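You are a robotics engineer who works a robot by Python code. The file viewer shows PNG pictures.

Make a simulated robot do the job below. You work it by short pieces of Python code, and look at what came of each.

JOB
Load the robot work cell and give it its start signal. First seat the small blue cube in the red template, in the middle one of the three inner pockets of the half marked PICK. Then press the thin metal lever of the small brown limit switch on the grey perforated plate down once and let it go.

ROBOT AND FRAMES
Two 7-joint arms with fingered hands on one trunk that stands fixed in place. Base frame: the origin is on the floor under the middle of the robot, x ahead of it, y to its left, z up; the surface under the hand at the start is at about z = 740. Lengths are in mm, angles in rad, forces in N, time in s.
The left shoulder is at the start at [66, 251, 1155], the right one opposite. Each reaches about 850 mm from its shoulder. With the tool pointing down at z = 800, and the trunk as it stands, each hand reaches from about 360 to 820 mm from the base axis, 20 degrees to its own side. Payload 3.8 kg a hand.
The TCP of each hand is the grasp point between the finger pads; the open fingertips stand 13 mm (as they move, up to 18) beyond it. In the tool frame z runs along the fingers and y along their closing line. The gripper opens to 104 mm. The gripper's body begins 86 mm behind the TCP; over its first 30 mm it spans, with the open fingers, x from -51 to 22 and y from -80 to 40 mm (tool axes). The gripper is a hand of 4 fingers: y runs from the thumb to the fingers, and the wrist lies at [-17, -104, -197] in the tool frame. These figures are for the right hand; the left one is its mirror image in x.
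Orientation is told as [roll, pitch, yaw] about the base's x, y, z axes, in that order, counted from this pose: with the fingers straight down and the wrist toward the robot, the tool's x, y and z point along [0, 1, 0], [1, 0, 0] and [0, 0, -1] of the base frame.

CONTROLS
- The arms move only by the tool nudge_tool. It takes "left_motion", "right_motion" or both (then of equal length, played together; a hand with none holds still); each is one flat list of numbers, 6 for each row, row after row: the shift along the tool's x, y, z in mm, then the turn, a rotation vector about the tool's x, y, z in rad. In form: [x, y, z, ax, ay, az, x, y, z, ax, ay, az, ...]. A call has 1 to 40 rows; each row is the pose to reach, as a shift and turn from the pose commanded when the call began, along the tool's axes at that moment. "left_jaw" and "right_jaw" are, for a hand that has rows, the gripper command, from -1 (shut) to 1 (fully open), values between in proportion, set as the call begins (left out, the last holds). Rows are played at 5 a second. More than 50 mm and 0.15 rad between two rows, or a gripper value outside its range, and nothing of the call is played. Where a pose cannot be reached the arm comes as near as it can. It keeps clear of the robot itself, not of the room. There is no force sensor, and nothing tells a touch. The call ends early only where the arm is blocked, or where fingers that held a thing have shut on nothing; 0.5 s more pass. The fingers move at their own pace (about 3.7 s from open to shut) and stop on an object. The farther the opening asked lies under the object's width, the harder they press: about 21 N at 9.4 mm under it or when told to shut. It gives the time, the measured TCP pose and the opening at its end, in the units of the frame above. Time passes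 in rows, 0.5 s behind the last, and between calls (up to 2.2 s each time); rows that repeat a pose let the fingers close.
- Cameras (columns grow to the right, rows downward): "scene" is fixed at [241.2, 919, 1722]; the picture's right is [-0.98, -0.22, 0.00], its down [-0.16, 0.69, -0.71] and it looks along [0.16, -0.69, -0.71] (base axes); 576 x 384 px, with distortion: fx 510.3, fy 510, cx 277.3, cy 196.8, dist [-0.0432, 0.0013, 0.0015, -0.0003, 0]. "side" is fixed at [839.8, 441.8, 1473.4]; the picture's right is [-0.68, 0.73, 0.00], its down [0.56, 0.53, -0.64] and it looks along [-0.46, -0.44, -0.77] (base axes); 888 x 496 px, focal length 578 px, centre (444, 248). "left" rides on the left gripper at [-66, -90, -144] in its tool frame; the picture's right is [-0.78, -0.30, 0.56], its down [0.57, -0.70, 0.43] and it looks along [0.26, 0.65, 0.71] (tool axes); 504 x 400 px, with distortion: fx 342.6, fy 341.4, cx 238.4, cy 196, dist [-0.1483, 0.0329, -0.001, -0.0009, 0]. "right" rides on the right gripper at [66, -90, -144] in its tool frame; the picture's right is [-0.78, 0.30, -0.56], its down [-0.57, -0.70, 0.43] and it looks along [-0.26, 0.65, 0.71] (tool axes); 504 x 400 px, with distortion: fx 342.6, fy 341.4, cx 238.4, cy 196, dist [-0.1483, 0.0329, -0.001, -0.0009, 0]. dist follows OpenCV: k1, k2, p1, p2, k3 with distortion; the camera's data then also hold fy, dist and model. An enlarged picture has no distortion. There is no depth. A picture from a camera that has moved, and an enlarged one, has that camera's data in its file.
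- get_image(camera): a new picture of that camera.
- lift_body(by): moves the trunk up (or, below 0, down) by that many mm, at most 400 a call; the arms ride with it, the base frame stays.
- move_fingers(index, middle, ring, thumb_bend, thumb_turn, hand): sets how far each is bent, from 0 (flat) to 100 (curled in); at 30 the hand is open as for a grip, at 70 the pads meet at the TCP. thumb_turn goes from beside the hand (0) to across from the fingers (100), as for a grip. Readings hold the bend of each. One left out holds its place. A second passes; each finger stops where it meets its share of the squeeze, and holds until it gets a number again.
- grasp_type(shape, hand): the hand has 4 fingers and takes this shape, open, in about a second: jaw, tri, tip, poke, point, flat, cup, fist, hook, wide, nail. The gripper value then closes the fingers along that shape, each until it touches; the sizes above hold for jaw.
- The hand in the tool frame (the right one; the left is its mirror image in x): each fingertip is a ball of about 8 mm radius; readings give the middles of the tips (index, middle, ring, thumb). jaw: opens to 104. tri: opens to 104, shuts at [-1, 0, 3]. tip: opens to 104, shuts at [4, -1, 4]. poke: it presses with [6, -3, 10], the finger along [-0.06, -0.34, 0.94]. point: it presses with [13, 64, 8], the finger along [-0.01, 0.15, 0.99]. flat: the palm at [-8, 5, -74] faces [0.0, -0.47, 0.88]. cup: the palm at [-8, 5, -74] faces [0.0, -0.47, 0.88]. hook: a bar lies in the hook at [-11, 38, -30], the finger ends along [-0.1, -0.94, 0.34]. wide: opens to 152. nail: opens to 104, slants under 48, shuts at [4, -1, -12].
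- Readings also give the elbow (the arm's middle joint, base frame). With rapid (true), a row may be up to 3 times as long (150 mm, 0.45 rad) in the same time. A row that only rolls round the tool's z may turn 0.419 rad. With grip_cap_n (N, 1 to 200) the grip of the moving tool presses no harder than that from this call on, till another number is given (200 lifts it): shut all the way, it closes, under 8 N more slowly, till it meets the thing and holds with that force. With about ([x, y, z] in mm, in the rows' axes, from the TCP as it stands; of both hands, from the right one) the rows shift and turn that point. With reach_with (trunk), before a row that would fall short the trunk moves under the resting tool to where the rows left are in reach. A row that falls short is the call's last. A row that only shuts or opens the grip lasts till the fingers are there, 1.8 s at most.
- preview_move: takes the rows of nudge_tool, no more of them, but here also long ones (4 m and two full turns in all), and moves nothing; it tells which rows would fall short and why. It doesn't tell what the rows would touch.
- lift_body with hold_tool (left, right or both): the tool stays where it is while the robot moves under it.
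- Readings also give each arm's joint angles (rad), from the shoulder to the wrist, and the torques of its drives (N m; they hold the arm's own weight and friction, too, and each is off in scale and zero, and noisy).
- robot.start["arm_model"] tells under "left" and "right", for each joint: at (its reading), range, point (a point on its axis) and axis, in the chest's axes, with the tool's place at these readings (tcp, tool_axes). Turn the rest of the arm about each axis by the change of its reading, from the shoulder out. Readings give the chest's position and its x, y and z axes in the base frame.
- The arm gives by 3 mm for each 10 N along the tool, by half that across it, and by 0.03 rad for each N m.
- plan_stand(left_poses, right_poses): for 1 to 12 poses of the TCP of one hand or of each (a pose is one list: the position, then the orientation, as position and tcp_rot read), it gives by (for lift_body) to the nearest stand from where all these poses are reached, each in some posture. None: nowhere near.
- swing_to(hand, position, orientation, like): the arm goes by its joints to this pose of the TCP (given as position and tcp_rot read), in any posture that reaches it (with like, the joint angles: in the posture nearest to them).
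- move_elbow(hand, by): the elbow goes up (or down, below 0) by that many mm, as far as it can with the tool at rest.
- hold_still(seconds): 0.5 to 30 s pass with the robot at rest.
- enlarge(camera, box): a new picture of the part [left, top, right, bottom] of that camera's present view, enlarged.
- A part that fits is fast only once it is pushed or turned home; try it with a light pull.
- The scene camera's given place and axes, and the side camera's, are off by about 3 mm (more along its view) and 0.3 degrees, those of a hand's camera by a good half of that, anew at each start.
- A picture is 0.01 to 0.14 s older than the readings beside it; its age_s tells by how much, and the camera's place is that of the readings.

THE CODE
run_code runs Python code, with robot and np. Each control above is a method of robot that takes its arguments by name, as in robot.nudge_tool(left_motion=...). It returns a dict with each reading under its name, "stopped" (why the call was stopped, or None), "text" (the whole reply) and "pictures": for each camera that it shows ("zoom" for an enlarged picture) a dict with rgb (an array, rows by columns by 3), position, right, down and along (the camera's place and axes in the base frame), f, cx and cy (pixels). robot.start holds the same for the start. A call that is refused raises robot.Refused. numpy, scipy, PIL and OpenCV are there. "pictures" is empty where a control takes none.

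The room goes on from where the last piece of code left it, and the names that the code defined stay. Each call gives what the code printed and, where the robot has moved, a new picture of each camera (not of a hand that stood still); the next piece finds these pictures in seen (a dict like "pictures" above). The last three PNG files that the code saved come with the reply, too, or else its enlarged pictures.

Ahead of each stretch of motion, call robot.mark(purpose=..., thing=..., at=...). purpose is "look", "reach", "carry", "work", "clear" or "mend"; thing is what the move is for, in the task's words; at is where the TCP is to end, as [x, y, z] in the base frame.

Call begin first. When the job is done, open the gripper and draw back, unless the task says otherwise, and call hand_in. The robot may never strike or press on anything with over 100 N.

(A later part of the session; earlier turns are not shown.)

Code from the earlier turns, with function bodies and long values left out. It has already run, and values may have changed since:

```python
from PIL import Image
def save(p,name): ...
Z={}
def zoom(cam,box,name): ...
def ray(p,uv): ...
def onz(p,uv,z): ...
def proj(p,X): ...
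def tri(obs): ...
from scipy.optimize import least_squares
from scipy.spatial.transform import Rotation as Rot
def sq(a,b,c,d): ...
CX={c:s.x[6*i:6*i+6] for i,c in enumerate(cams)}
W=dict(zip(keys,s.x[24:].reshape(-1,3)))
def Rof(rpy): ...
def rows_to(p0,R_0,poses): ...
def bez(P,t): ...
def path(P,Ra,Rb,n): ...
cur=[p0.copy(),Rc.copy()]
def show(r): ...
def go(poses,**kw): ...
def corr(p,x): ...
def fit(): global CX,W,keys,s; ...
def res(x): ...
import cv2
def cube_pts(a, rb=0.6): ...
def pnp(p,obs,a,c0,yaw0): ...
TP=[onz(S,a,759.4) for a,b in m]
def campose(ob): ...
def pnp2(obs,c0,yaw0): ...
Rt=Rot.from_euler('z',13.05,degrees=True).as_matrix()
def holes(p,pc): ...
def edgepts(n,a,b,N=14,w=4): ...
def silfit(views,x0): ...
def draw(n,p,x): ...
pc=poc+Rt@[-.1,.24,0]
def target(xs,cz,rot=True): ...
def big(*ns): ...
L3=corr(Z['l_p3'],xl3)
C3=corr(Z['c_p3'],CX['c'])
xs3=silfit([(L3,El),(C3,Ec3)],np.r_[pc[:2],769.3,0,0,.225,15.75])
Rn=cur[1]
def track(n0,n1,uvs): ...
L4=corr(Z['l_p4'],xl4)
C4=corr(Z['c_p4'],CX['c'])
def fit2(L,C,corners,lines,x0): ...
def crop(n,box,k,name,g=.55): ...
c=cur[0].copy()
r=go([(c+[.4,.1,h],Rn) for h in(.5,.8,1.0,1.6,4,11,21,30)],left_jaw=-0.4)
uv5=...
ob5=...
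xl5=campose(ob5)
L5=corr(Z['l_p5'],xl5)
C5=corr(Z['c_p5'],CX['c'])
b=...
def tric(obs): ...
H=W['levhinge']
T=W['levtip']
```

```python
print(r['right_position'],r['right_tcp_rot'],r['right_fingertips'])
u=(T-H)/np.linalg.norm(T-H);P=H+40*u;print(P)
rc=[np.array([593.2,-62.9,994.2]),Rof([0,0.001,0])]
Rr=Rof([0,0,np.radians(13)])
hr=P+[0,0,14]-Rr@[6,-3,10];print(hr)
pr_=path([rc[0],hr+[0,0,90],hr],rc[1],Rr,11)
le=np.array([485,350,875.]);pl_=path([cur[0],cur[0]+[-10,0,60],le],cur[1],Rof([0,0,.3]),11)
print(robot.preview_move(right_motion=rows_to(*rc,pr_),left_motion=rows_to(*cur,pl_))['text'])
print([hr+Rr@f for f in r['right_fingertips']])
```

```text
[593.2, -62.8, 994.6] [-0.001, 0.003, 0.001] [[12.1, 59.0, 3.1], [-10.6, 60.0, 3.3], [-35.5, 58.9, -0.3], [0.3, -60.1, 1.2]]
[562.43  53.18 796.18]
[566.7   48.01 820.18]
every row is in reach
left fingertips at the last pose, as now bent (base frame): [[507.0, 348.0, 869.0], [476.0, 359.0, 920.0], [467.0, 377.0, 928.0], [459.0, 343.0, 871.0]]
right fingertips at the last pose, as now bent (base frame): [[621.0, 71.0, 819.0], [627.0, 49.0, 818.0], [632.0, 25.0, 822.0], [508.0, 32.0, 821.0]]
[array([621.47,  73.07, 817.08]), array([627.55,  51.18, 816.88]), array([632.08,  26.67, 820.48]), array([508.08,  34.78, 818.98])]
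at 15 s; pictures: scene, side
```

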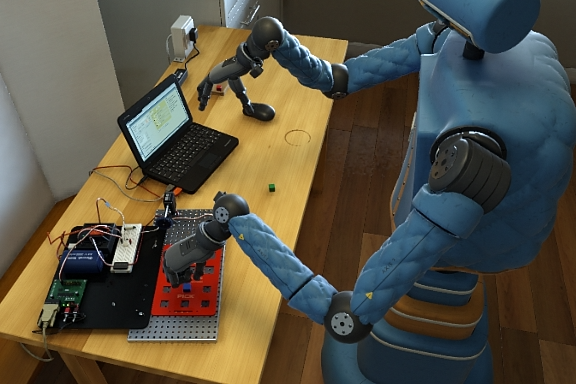

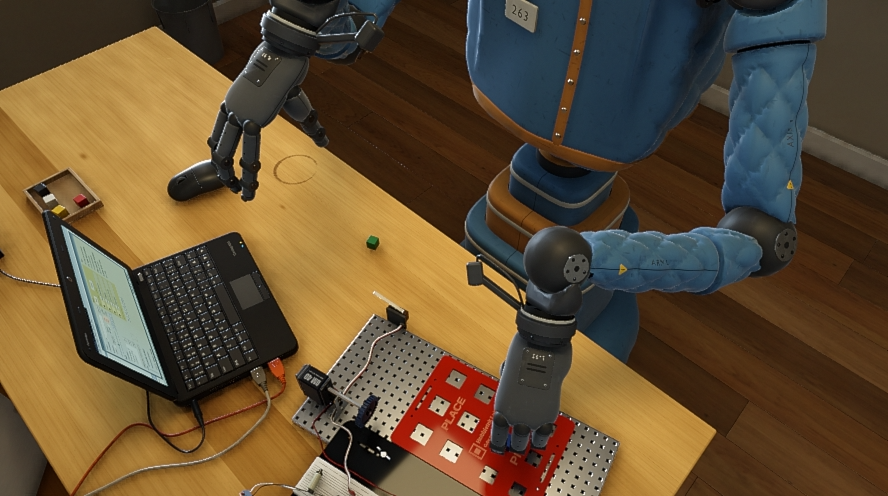

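```python
rc[0]=np.array([593.1,-63.9,995.2])
pr_=path([rc[0],hr+[0,0,90],hr],rc[1],Rr,11)
def showr(r):
    for k in('stopped','time_s','right_position','right_tcp_rot','right_bend','right_fingertips','right_joint torques','left_position'): print(k,r.get(k))
robot.mark(purpose='reach',thing='thin metal lever of the limit switch',at=[float(a) for a in hr])
r=robot.grasp_type(shape='poke',hand='right');showr(r)
r=robot.nudge_tool(right_motion=rows_to(*rc,pr_),left_motion=rows_to(*cur,pl_),left_jaw=1);showr(r)
rc=[hr.copy(),Rr];cur[0],cur[1]=pl_[-1]
zoom('side',[345,262,429,318],'s_sw2');zoom('scene',[203,184,257,220],'c_sw2');zoom('right',[130,190,290,330],'r_sw2')
```

```text
stopped None
time_s 16.6
right_position [593.1, -62.8, 994.8]
right_tcp_rot [-0.001, 0.003, 0.001]
right_bend [73.0, 91.0, 91.0, 100.0, 84.0]
right_fingertips [[7.0, -7.4, 0.1], [-10.7, -2.8, -42.8], [-29.4, -7.7, -48.0], [17.4, 3.2, -34.7]]
right_joint torques [21.07, -0.2, 2.11, 5.92, -0.18, 0.72, 0.16]
left_position [586.8, 313.3, 799.9]
stopped None
time_s 20.0
right_position [567.2, 47.9, 821.2]
right_tcp_rot [-0.003, 0.002, 0.226]
right_bend [75.0, 93.0, 95.0, 100.0, 82.0]
right_fingertips [[5.8, -13.4, -2.3], [-11.3, -4.3, -45.0], [-29.7, -7.0, -54.0], [19.9, -4.0, -35.4]]
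right_joint torques [20.09, -1.55, 3.25, 6.7, -0.3, 0.58, 0.23]
left_position [483.2, 351.2, 873.2]
s_sw2 {'position': array([ 839.8,  441.8, 1473.4]), 'right': array([-0.68,  0.73,  0.  ]), 'down': array([ 0.56,  0.53, -0.64]), 'along': array([-0.46, -0.44, -0.77]), 'f': 5115.7, 'cx': 948.9, 'cy': -124.0, 'age_s': 0.046, 'rgb': (496, 888, 3)}
c_sw2 {'position': array([ 241.2,  919. , 1722. ]), 'right': array([-0.98, -0.22,  0.  ]), 'down': array([-0.16,  0.69, -0.71]), 'along': array([ 0.16, -0.69, -0.71]), 'f': 5431.3, 'cx': 791.7, 'cy': 136.6, 'age_s': 0.037, 'rgb': (384, 576, 3)}
r_sw2 {'position': array([463.4,  93. , 963.8]), 'right': array([ 0.46, -0.69,  0.56]), 'down': array([-0.56, -0.72, -0.42]), 'along': array([ 0.69, -0.12, -0.71]), 'f': 927.9, 'cx': 332.5, 'cy': 16.4, 'age_s': 0.029, 'rgb': (396, 504, 3)}
at 20 s; pictures: scene, right, left, side, s_sw2.png, c_sw2.png, r_sw2.png
```

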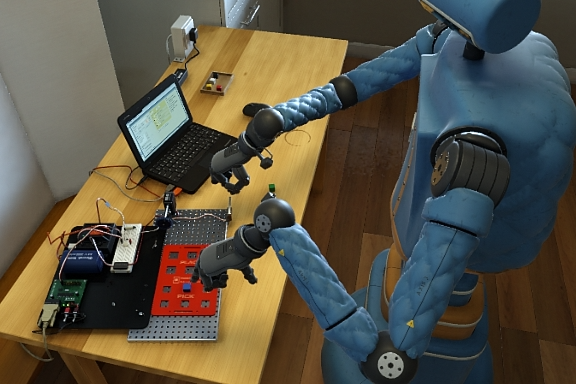

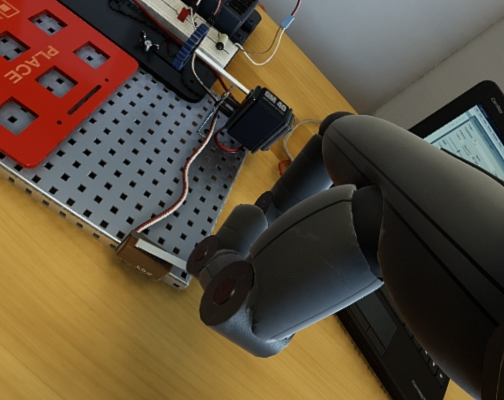

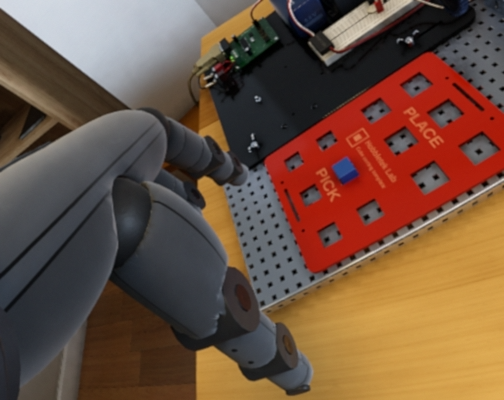

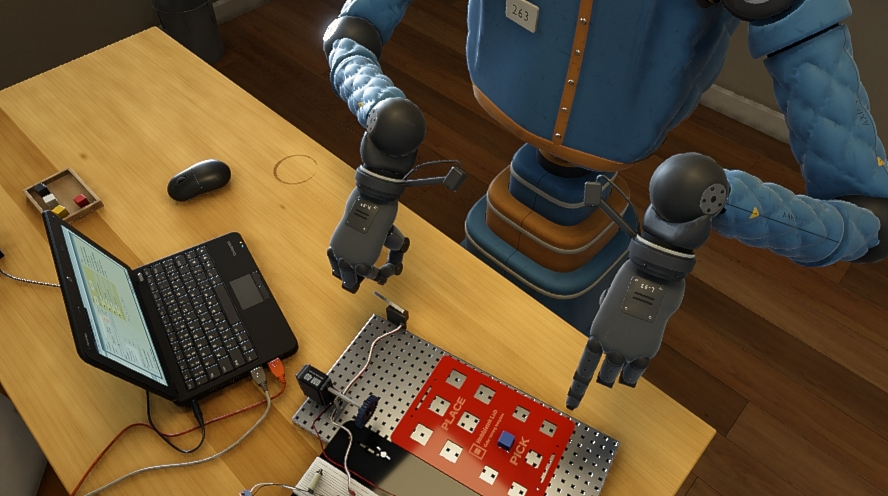

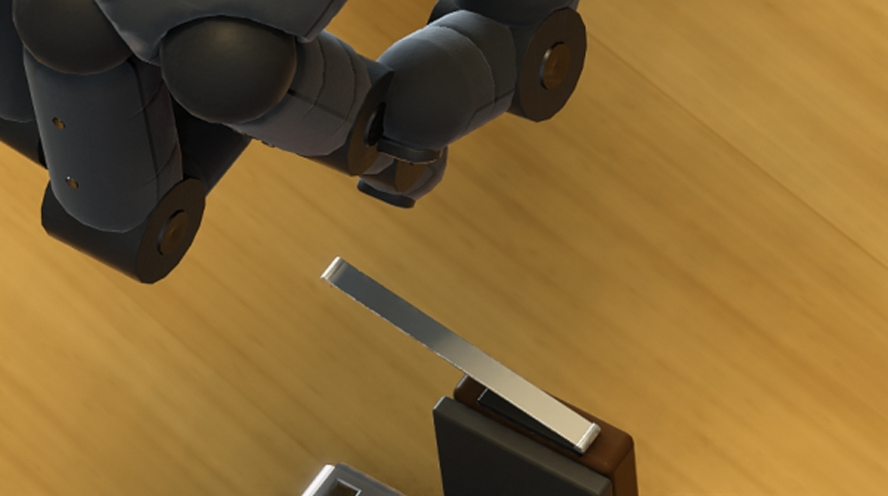

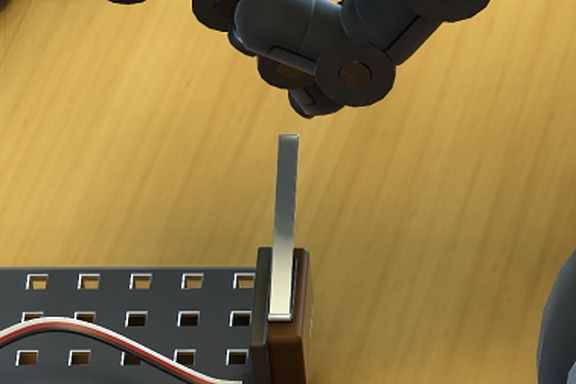

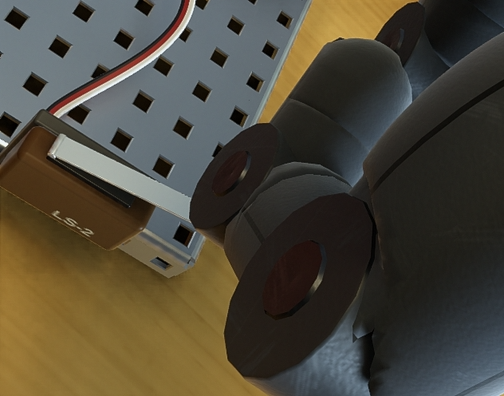

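```python
pm=np.array(r['right_position']);Rm=Rof(r['right_tcp_rot']);tipr=pm+Rm@r['right_fingertips'][0]
print(tipr,Rt.T@(tipr-H))
X,e=tric([('s_sw2',(400,160)),('c_sw2',(320,83))]);print(X,Rt.T@(X-H),e)
print(tric([('s_sw2',(332,269)),('c_sw2',(289,135))]),tric([('s_sw2',(589,437)),('c_sw2',(280,317))]))
zoom('side',[362,264,406,294],'s_t');zoom('scene',[220,183,250,203],'c_t')
for n in('s_t','c_t'):
    p=corr(Z[n],CX[n[0]]);im=(255*(np.asarray(Z[n]['rgb'])/255)**.55).astype(np.uint8).copy()
    for Q,col in((tipr,(255,0,0)),(X,(0,255,0))):
        cv2.circle(im,tuple(int(v) for v in proj(p,Q)),int(8*p['f']/((Q-p['position'])@p['along'])),col,1)
    Image.fromarray(im).save(n+'o.png')
```

```text
[552.84  50.56 823.51] [-10.14 -39.26  36.77]
[553.45  50.96 824.84] [ -9.46 -39.01  38.1 ] [0.77 0.77]
(array([564.63,  44.03, 798.97]), array([0.23, 0.23])) (array([553.72,  91.25, 787.06]), array([0.09, 0.09]))
s_t {'position': array([ 839.8,  441.8, 1473.4]), 'right': array([-0.68,  0.73,  0.  ]), 'down': array([ 0.56,  0.53, -0.64]), 'along': array([-0.46, -0.44, -0.77]), 'f': 9241.3, 'cx': 1404.0, 'cy': -248.0, 'age_s': 0.046, 'rgb': (496, 888, 3)}
c_t {'position': array([ 241.2,  919. , 1722. ]), 'right': array([-0.98, -0.22,  0.  ]), 'down': array([-0.16,  0.69, -0.71]), 'along': array([ 0.16, -0.69, -0.71]), 'f': 7603.8, 'cx': 918.3, 'cy': 248.9, 'age_s': 0.037, 'rgb': (384, 576, 3)}
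at 20 s; pictures: c_t.png, s_to.png, c_to.png
```

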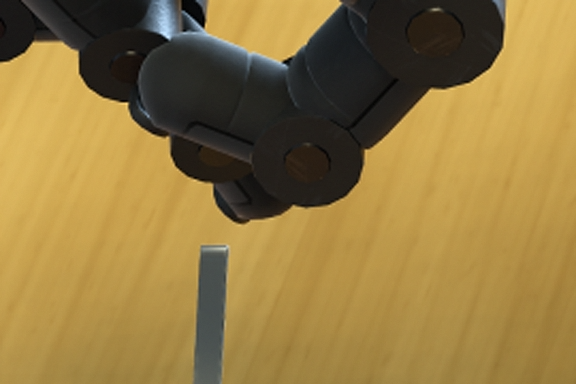

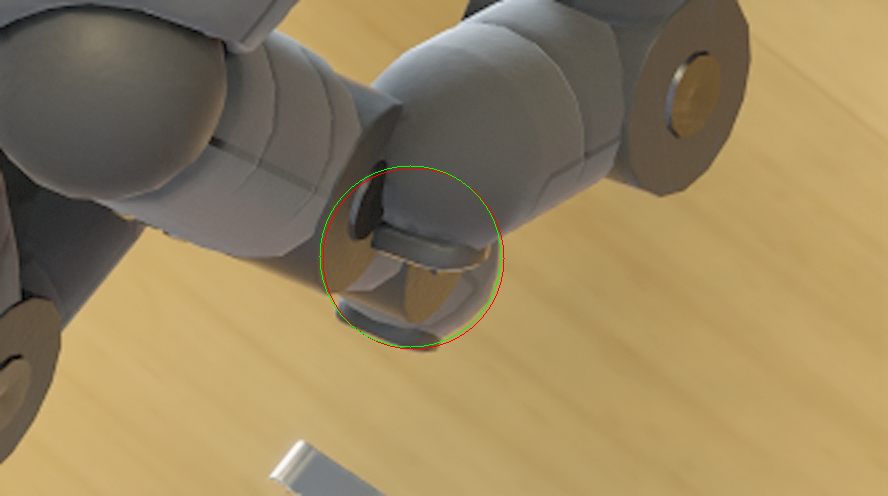

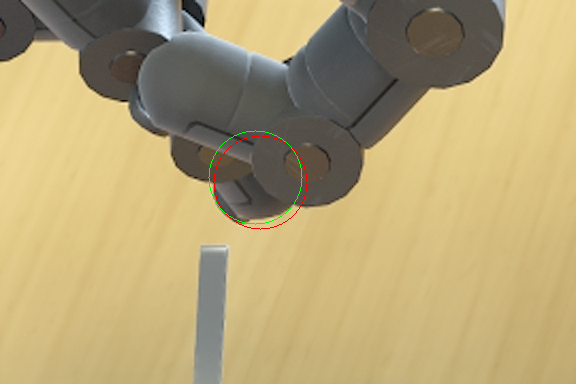

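```python
def gor(poses,**kw):
    r=robot.nudge_tool(right_motion=rows_to(*rc,poses),**kw);rc[0]=np.array(poses[-1][0],float);rc[1]=poses[-1][1];showr(r);return r
c=rc[0].copy()
pp=[(c+Rt@[dx,0,-dz],Rr) for dx,dz in[(3,1.5),(7,6),(9,12),(9,17),(9,21.5),(9,25.5),(9,28)]]
robot.mark(purpose='work',thing='thin metal lever of the limit switch',at=[float(a) for a in pp[-1][0]])
r=gor(pp)
zoom('side',[365,285,419,321],'s_sw3');zoom('scene',[210,193,252,221],'c_sw3');zoom('right',[100,200,230,304],'r_sw3')
```

```text
stopped None
time_s 21.9
right_position [575.0, 47.6, 794.5]
right_tcp_rot [-0.003, 0.002, 0.226]
right_bend [70.0, 93.0, 95.0, 100.0, 91.0]
right_fingertips [[6.4, 2.1, 3.6], [-11.3, -4.3, -45.0], [-29.7, -7.0, -54.0], [12.6, -7.7, -38.8]]
right_joint torques [19.24, -1.43, 3.05, 7.71, -0.39, 0.57, 0.2]
left_position [483.2, 351.3, 873.1]
s_sw3 {'position': array([ 839.8,  441.8, 1473.4]), 'right': array([-0.68,  0.73,  0.  ]), 'down': array([ 0.56,  0.53, -0.64]), 'along': array([-0.46, -0.44, -0.77]), 'f': 7957.8, 'cx': 1160.4, 'cy': -509.8, 'age_s': 0.038, 'rgb': (496, 888, 3)}
c_sw3 {'position': array([ 241.2,  919. , 1722. ]), 'right': array([-0.98, -0.22,  0.  ]), 'down': array([-0.16,  0.69, -0.71]), 'along': array([ 0.16, -0.69, -0.71]), 'f': 6983.1, 'cx': 921.5, 'cy': 52.0, 'age_s': 0.045, 'rgb': (384, 576, 3)}
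r_sw3 {'position': array([471. ,  92.5, 936.7]), 'right': array([ 0.46, -0.69,  0.56]), 'down': array([-0.56, -0.72, -0.42]), 'along': array([ 0.69, -0.12, -0.71]), 'f': 1243.8, 'cx': 528.5, 'cy': -14.8, 'age_s': 0.019, 'rgb': (396, 504, 3)}
at 23 s; pictures: scene, right, side, s_sw3.png, c_sw3.png, r_sw3.png
```

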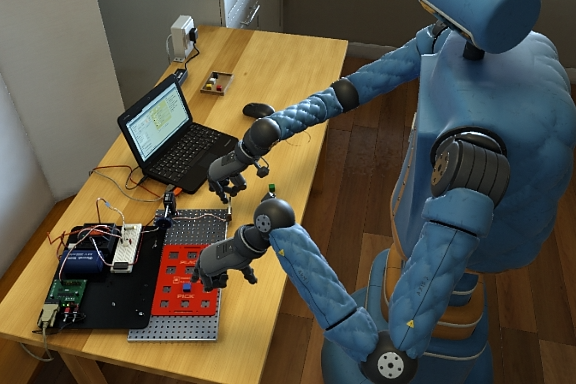

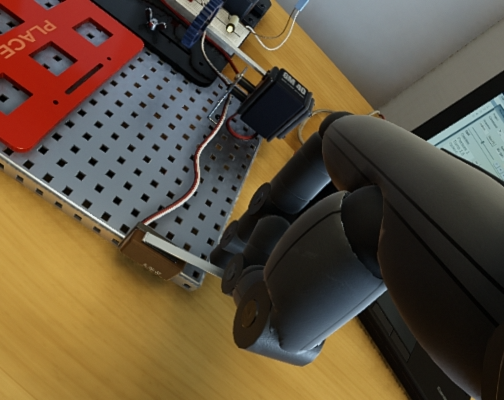

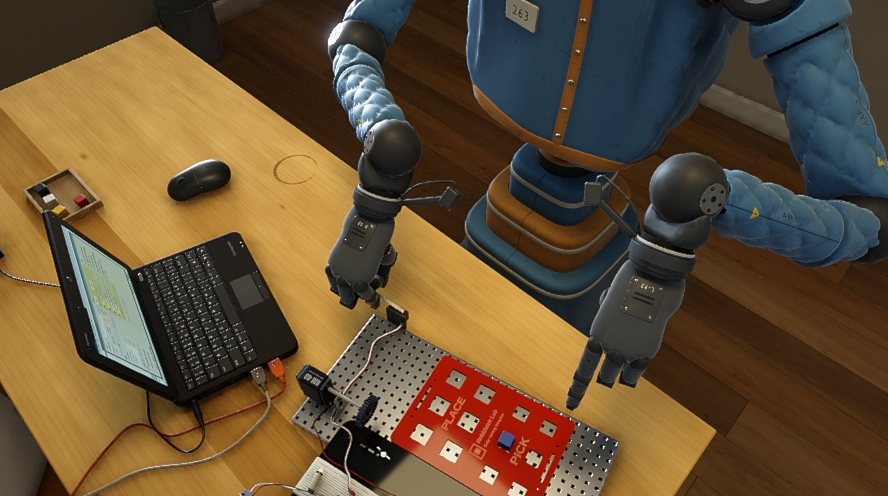

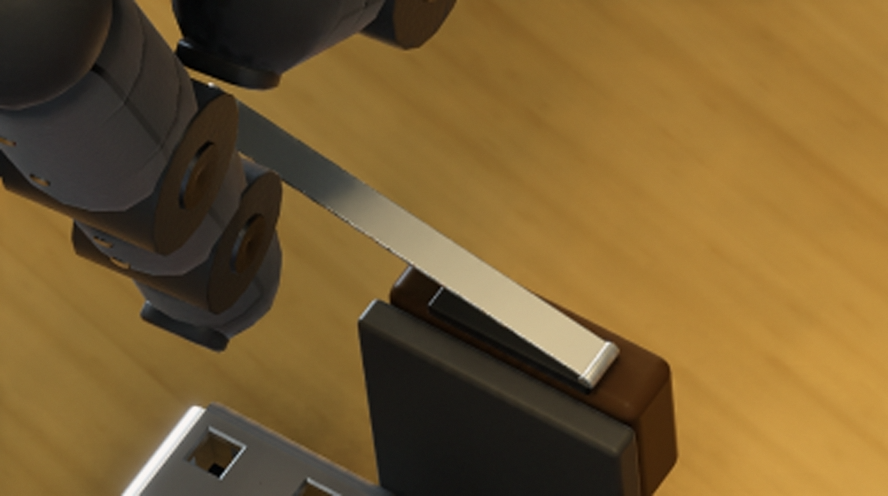

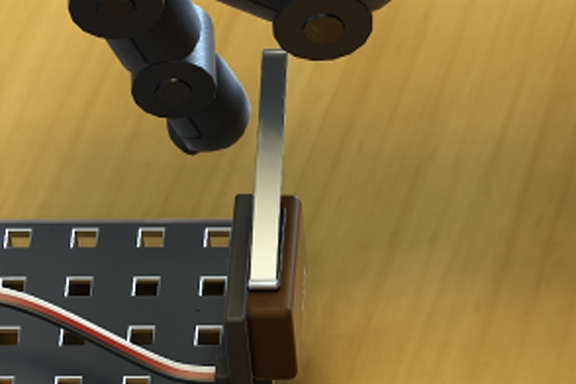

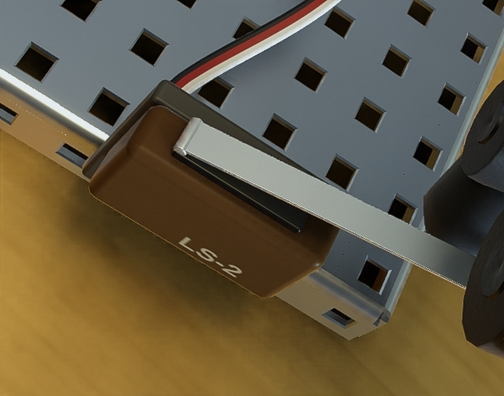

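```python
S3={k:v for k,v in seen.items()}
zoom('right',[190,0,280,72],'r_led');zoom('scene',[105,218,165,258],'c_led');zoom('side',[290,440,390,496],'s_led');zoom('left',[340,0,440,80],'l_led')
def cmp(cam,box,k):
    a=[Image.fromarray(np.asarray(P[cam]['rgb'])).crop(box) for P in(robot.start['pictures'],S3)]
    return np.hstack([np.asarray(i.resize((i.width*k,i.height*k),Image.BICUBIC)) for i in a])
Image.fromarray(cmp('scene',(40,70,200,335),4)).save('cmp1.png')
save(Z['r_led'],'r_led2.png');save(Z['c_led'],'c_led2.png')
```

```text
r_led {'position': array([471. ,  92.6, 936.7]), 'right': array([ 0.46, -0.69,  0.56]), 'down': array([-0.56, -0.72, -0.42]), 'along': array([ 0.69, -0.12, -0.71]), 'f': 1685.3, 'cx': 268.8, 'cy': 1019.0, 'age_s': 0.04, 'rgb': (396, 504, 3)}
c_led {'position': array([ 241.2,  919. , 1722. ]), 'right': array([-0.98, -0.22,  0.  ]), 'down': array([-0.16,  0.69, -0.71]), 'along': array([ 0.16, -0.69, -0.71]), 'f': 4853.5, 'cx': 1646.2, 'cy': -201.1, 'age_s': 0.015, 'rgb': (384, 576, 3)}
s_led {'position': array([ 839.8,  441.8, 1473.4]), 'right': array([-0.68,  0.73,  0.  ]), 'down': array([ 0.56,  0.53, -0.64]), 'along': array([-0.46, -0.44, -0.77]), 'f': 5115.7, 'cx': 1365.1, 'cy': -1700.6, 'age_s': 0.024, 'rgb': (496, 888, 3)}
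l_led {'position': array([ 418.4,  263.7, 1019.4]), 'right': array([-0.05, -0.83, -0.55]), 'down': array([-0.84,  0.34, -0.43]), 'along': array([ 0.54,  0.44, -0.72]), 'f': 1376.9, 'cx': -409.8, 'cy': 877.6, 'age_s': 0.028, 'rgb': (396, 504, 3)}
at 24 s; pictures: cmp1.png, r_led2.png, c_led2.png
```

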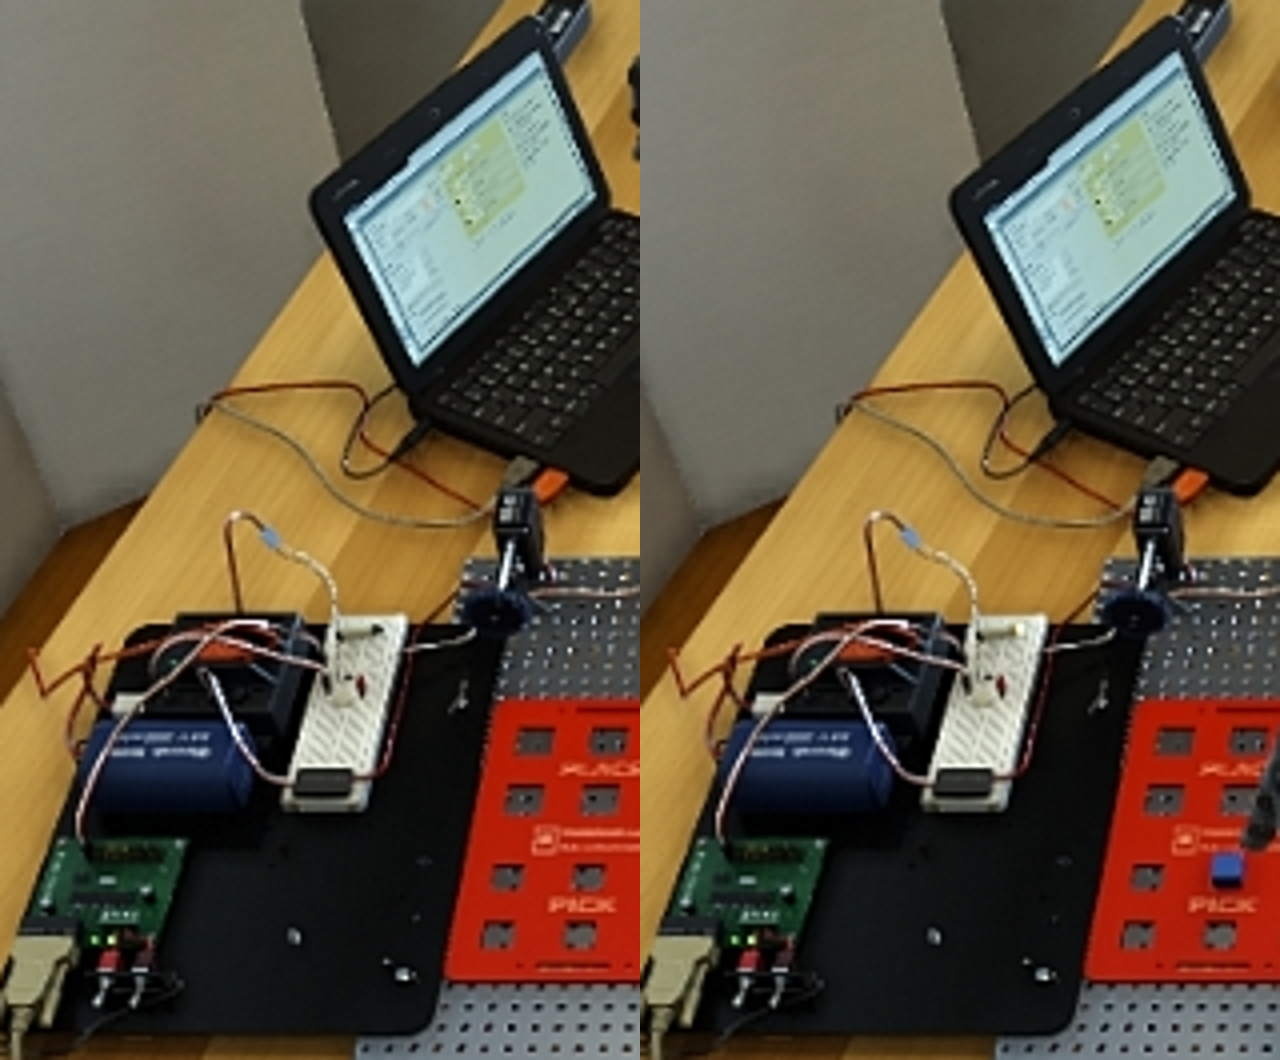

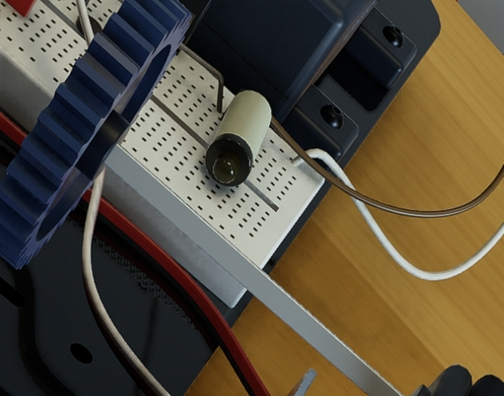

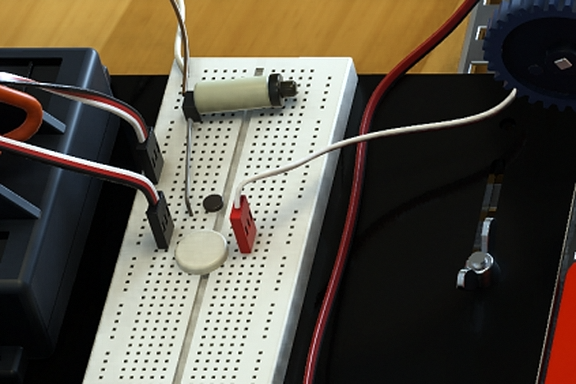

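```python
zoom('right',[190,0,280,72],'r_led3');zoom('side',[280,300,420,430],'s_pl3');zoom('scene',[160,195,240,250],'c_pl3')
Image.fromarray(np.hstack([Z['r_led']['rgb'],Z['r_led3']['rgb'],np.asarray(Image.fromarray(S3['right']['rgb']).crop((190,0,280,72)).resize((504,396),Image.BICUBIC))])).save('k1.png')
Image.fromarray(np.hstack([Z[n]['rgb'][230:496,220:600] for n in('s_pl2','s_pl3')])).resize((1520,532),Image.BICUBIC).save('k2.png')
Image.fromarray(np.hstack([Z[n]['rgb'][0:260,0:200] for n in('c_pl2','c_pl3')])).resize((1200,780),Image.BICUBIC).save('k3.png')
```

```text
r_led3 {'position': array([471. ,  92.6, 936.7]), 'right': array([ 0.46, -0.69,  0.56]), 'down': array([-0.56, -0.72, -0.42]), 'along': array([ 0.69, -0.12, -0.71]), 'f': 1685.3, 'cx': 268.8, 'cy': 1019.0, 'age_s': 0.04, 'rgb': (396, 504, 3)}
s_pl3 {'position': array([ 839.8,  441.8, 1473.4]), 'right': array([-0.68,  0.73,  0.  ]), 'down': array([ 0.56,  0.53, -0.64]), 'along': array([-0.46, -0.44, -0.77]), 'f': 2203.7, 'cx': 802.6, 'cy': -198.4, 'age_s': 0.024, 'rgb': (496, 888, 3)}
c_pl3 {'position': array([ 241.2,  919. , 1722. ]), 'right': array([-0.98, -0.22,  0.  ]), 'down': array([-0.16,  0.69, -0.71]), 'along': array([ 0.16, -0.69, -0.71]), 'f': 3558.7, 'cx': 827.7, 'cy': 12.5, 'age_s': 0.015, 'rgb': (384, 576, 3)}
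at 24 s; pictures: k1.png, k2.png, k3.png
```

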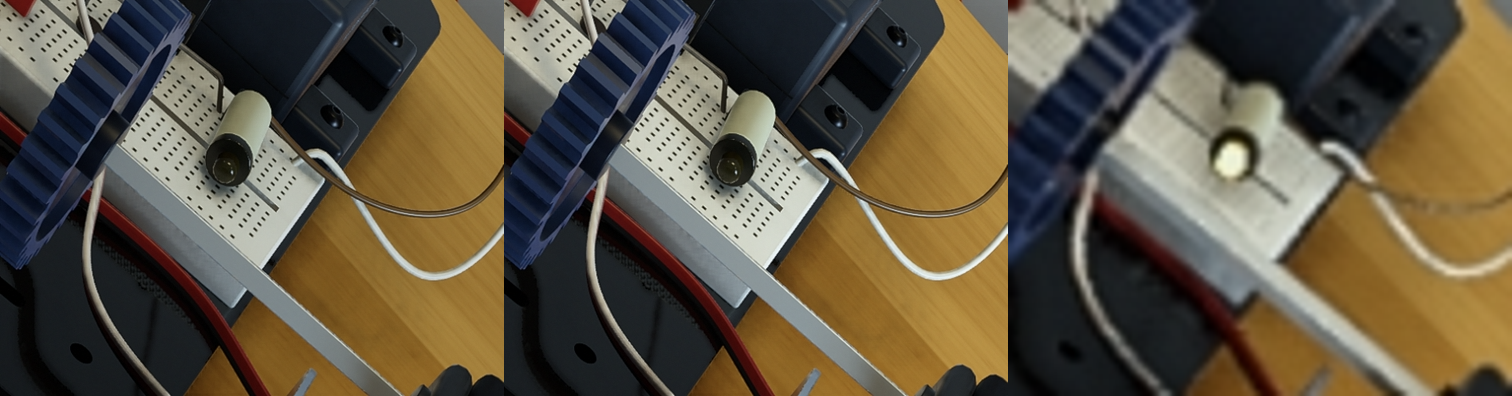

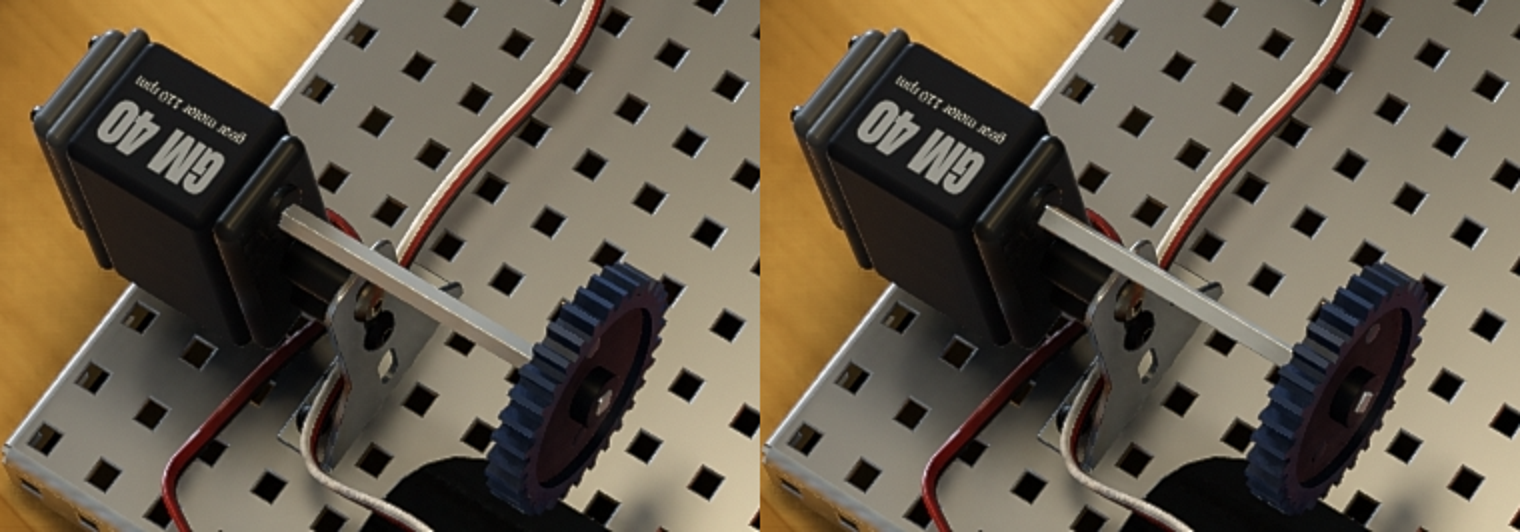

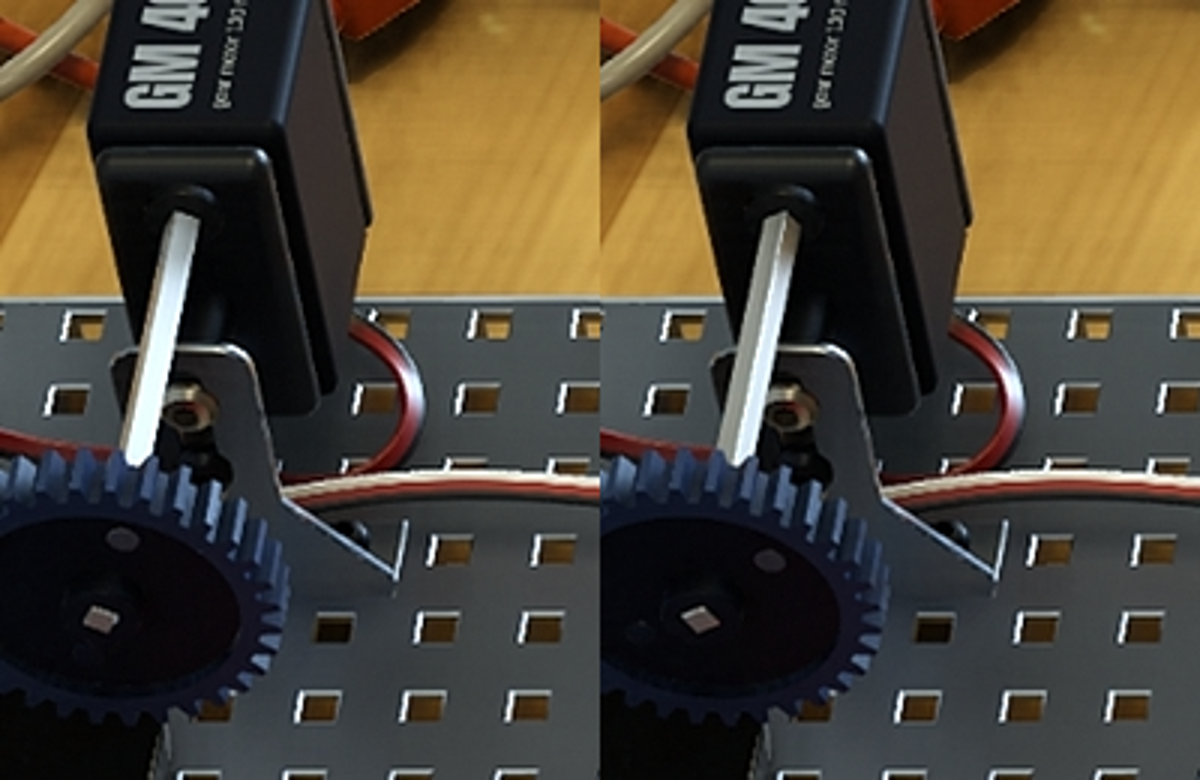

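```python
c=rc[0].copy();e=np.array([535,-30,910.])
pp=path([c,c+Rt@[12,-6,35],c+[0,-30,95],e],Rr,Rr,10)
print(np.array([Rt.T@(p-c) for p,_ in pp[:4]]))
pv=robot.preview_move(right_motion=rows_to(*rc,pp))['text'];print(pv)
if 'every row' in pv:
    robot.mark(purpose='clear',thing='thin metal lever of the limit switch',at=[float(a) for a in e])
    r=gor(pp)
    zoom('side',[365,285,419,321],'s_sw4');zoom('side',[380,340,620,496],'s_tpl4');zoom('scene',[160,195,240,250],'c_pl4')
```

```text
[[  0.94  -0.54   3.  ]
 [  2.74  -2.43  11.66]
 [  3.46  -6.29  25.55]
 [  1.18 -12.7   43.54]]
every row is in reach
right fingertips at the last pose, as now bent (base frame): [[533.0, -24.0, 907.0], [533.0, -43.0, 955.0], [534.0, -62.0, 964.0], [529.0, -25.0, 950.0]]
stopped None
time_s 25.8
right_position [534.5, -30.8, 910.8]
right_tcp_rot [-0.003, 0.001, 0.226]
right_bend [71.0, 93.0, 95.0, 100.0, 100.0]
right_fingertips [[7.6, -0.3, 2.5], [-11.3, -4.3, -45.0], [-29.7, -7.0, -54.0], [7.2, -3.9, -40.3]]
right_joint torques [19.4, -0.02, 3.43, 5.87, -0.31, 0.53, 0.17]
left_position [483.1, 351.2, 873.1]
s_sw4 {'position': array([ 839.8,  441.8, 1473.4]), 'right': array([-0.68,  0.73,  0.  ]), 'down': array([ 0.56,  0.53, -0.64]), 'along': array([-0.46, -0.44, -0.77]), 'f': 7957.8, 'cx': 1160.4, 'cy': -509.8, 'age_s': 0.022, 'rgb': (496, 888, 3)}
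s_tpl4 {'position': array([ 839.8,  441.8, 1473.4]), 'right': array([-0.68,  0.73,  0.  ]), 'down': array([ 0.56,  0.53, -0.64]), 'along': array([-0.46, -0.44, -0.77]), 'f': 1836.4, 'cx': 265.9, 'cy': -292.5, 'age_s': 0.022, 'rgb': (496, 888, 3)}
c_pl4 {'position': array([ 241.2,  919. , 1722. ]), 'right': array([-0.98, -0.22,  0.  ]), 'down': array([-0.16,  0.69, -0.71]), 'along': array([ 0.16, -0.69, -0.71]), 'f': 3558.7, 'cx': 827.7, 'cy': 12.5, 'age_s': 0.047, 'rgb': (384, 576, 3)}
at 26 s; pictures: scene, right, side, s_sw4.png, s_tpl4.png, c_pl4.png
```

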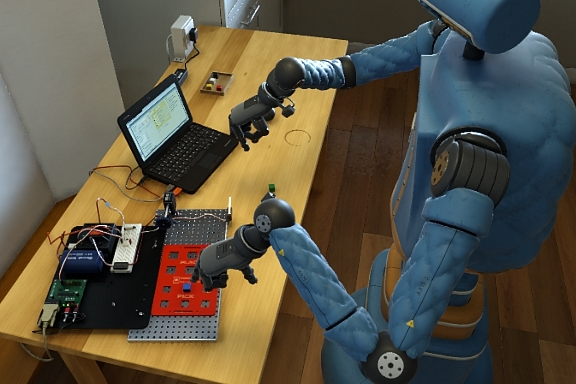

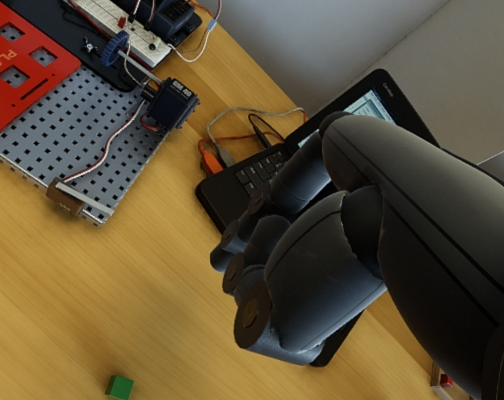

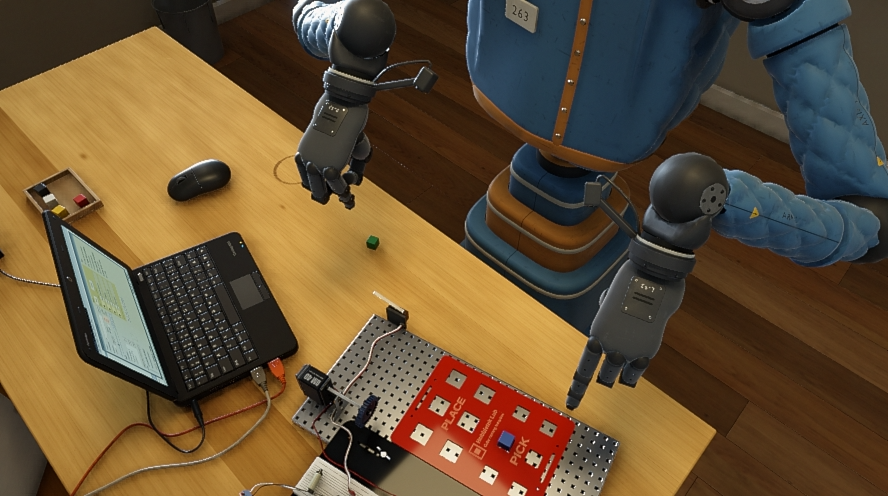

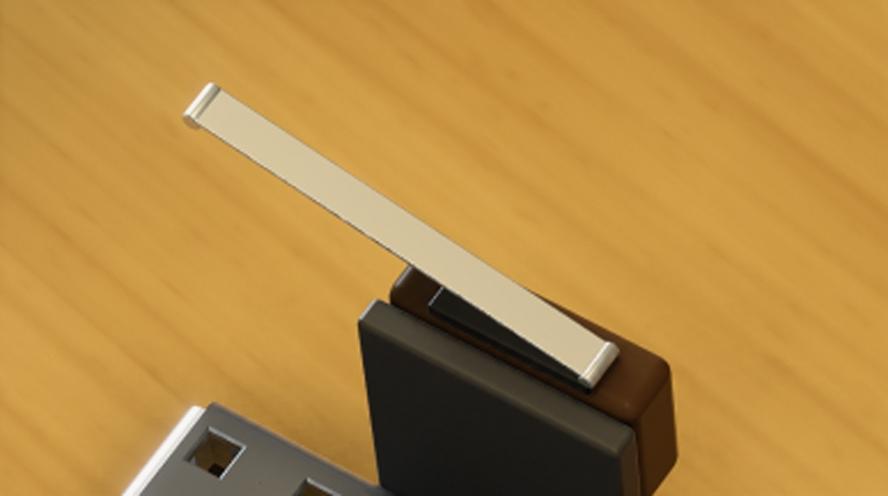

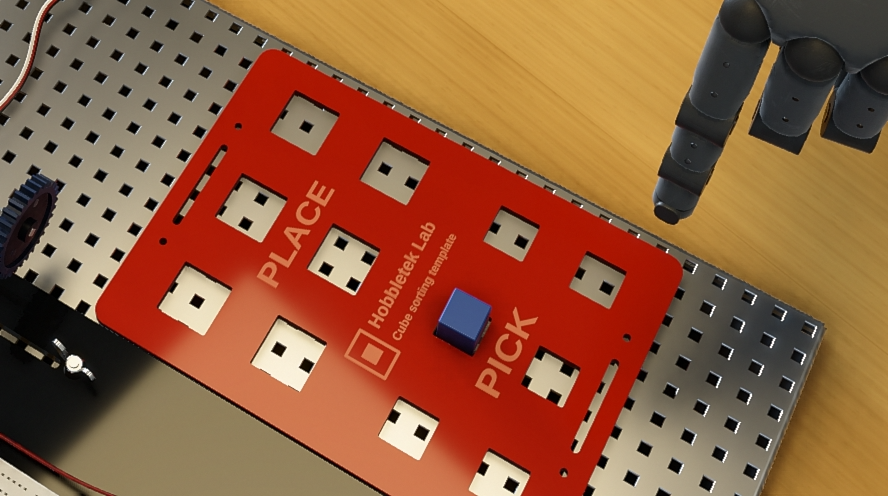

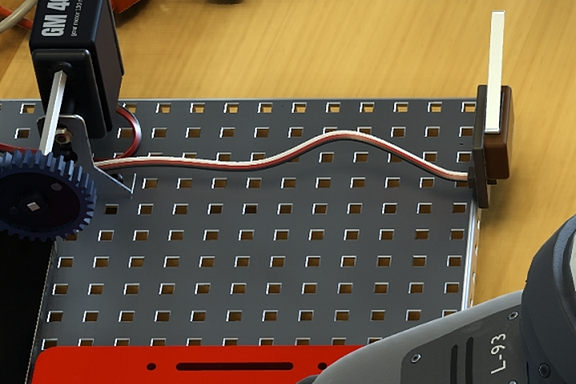

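Request:
hand_in()

```text
Handed in.
```

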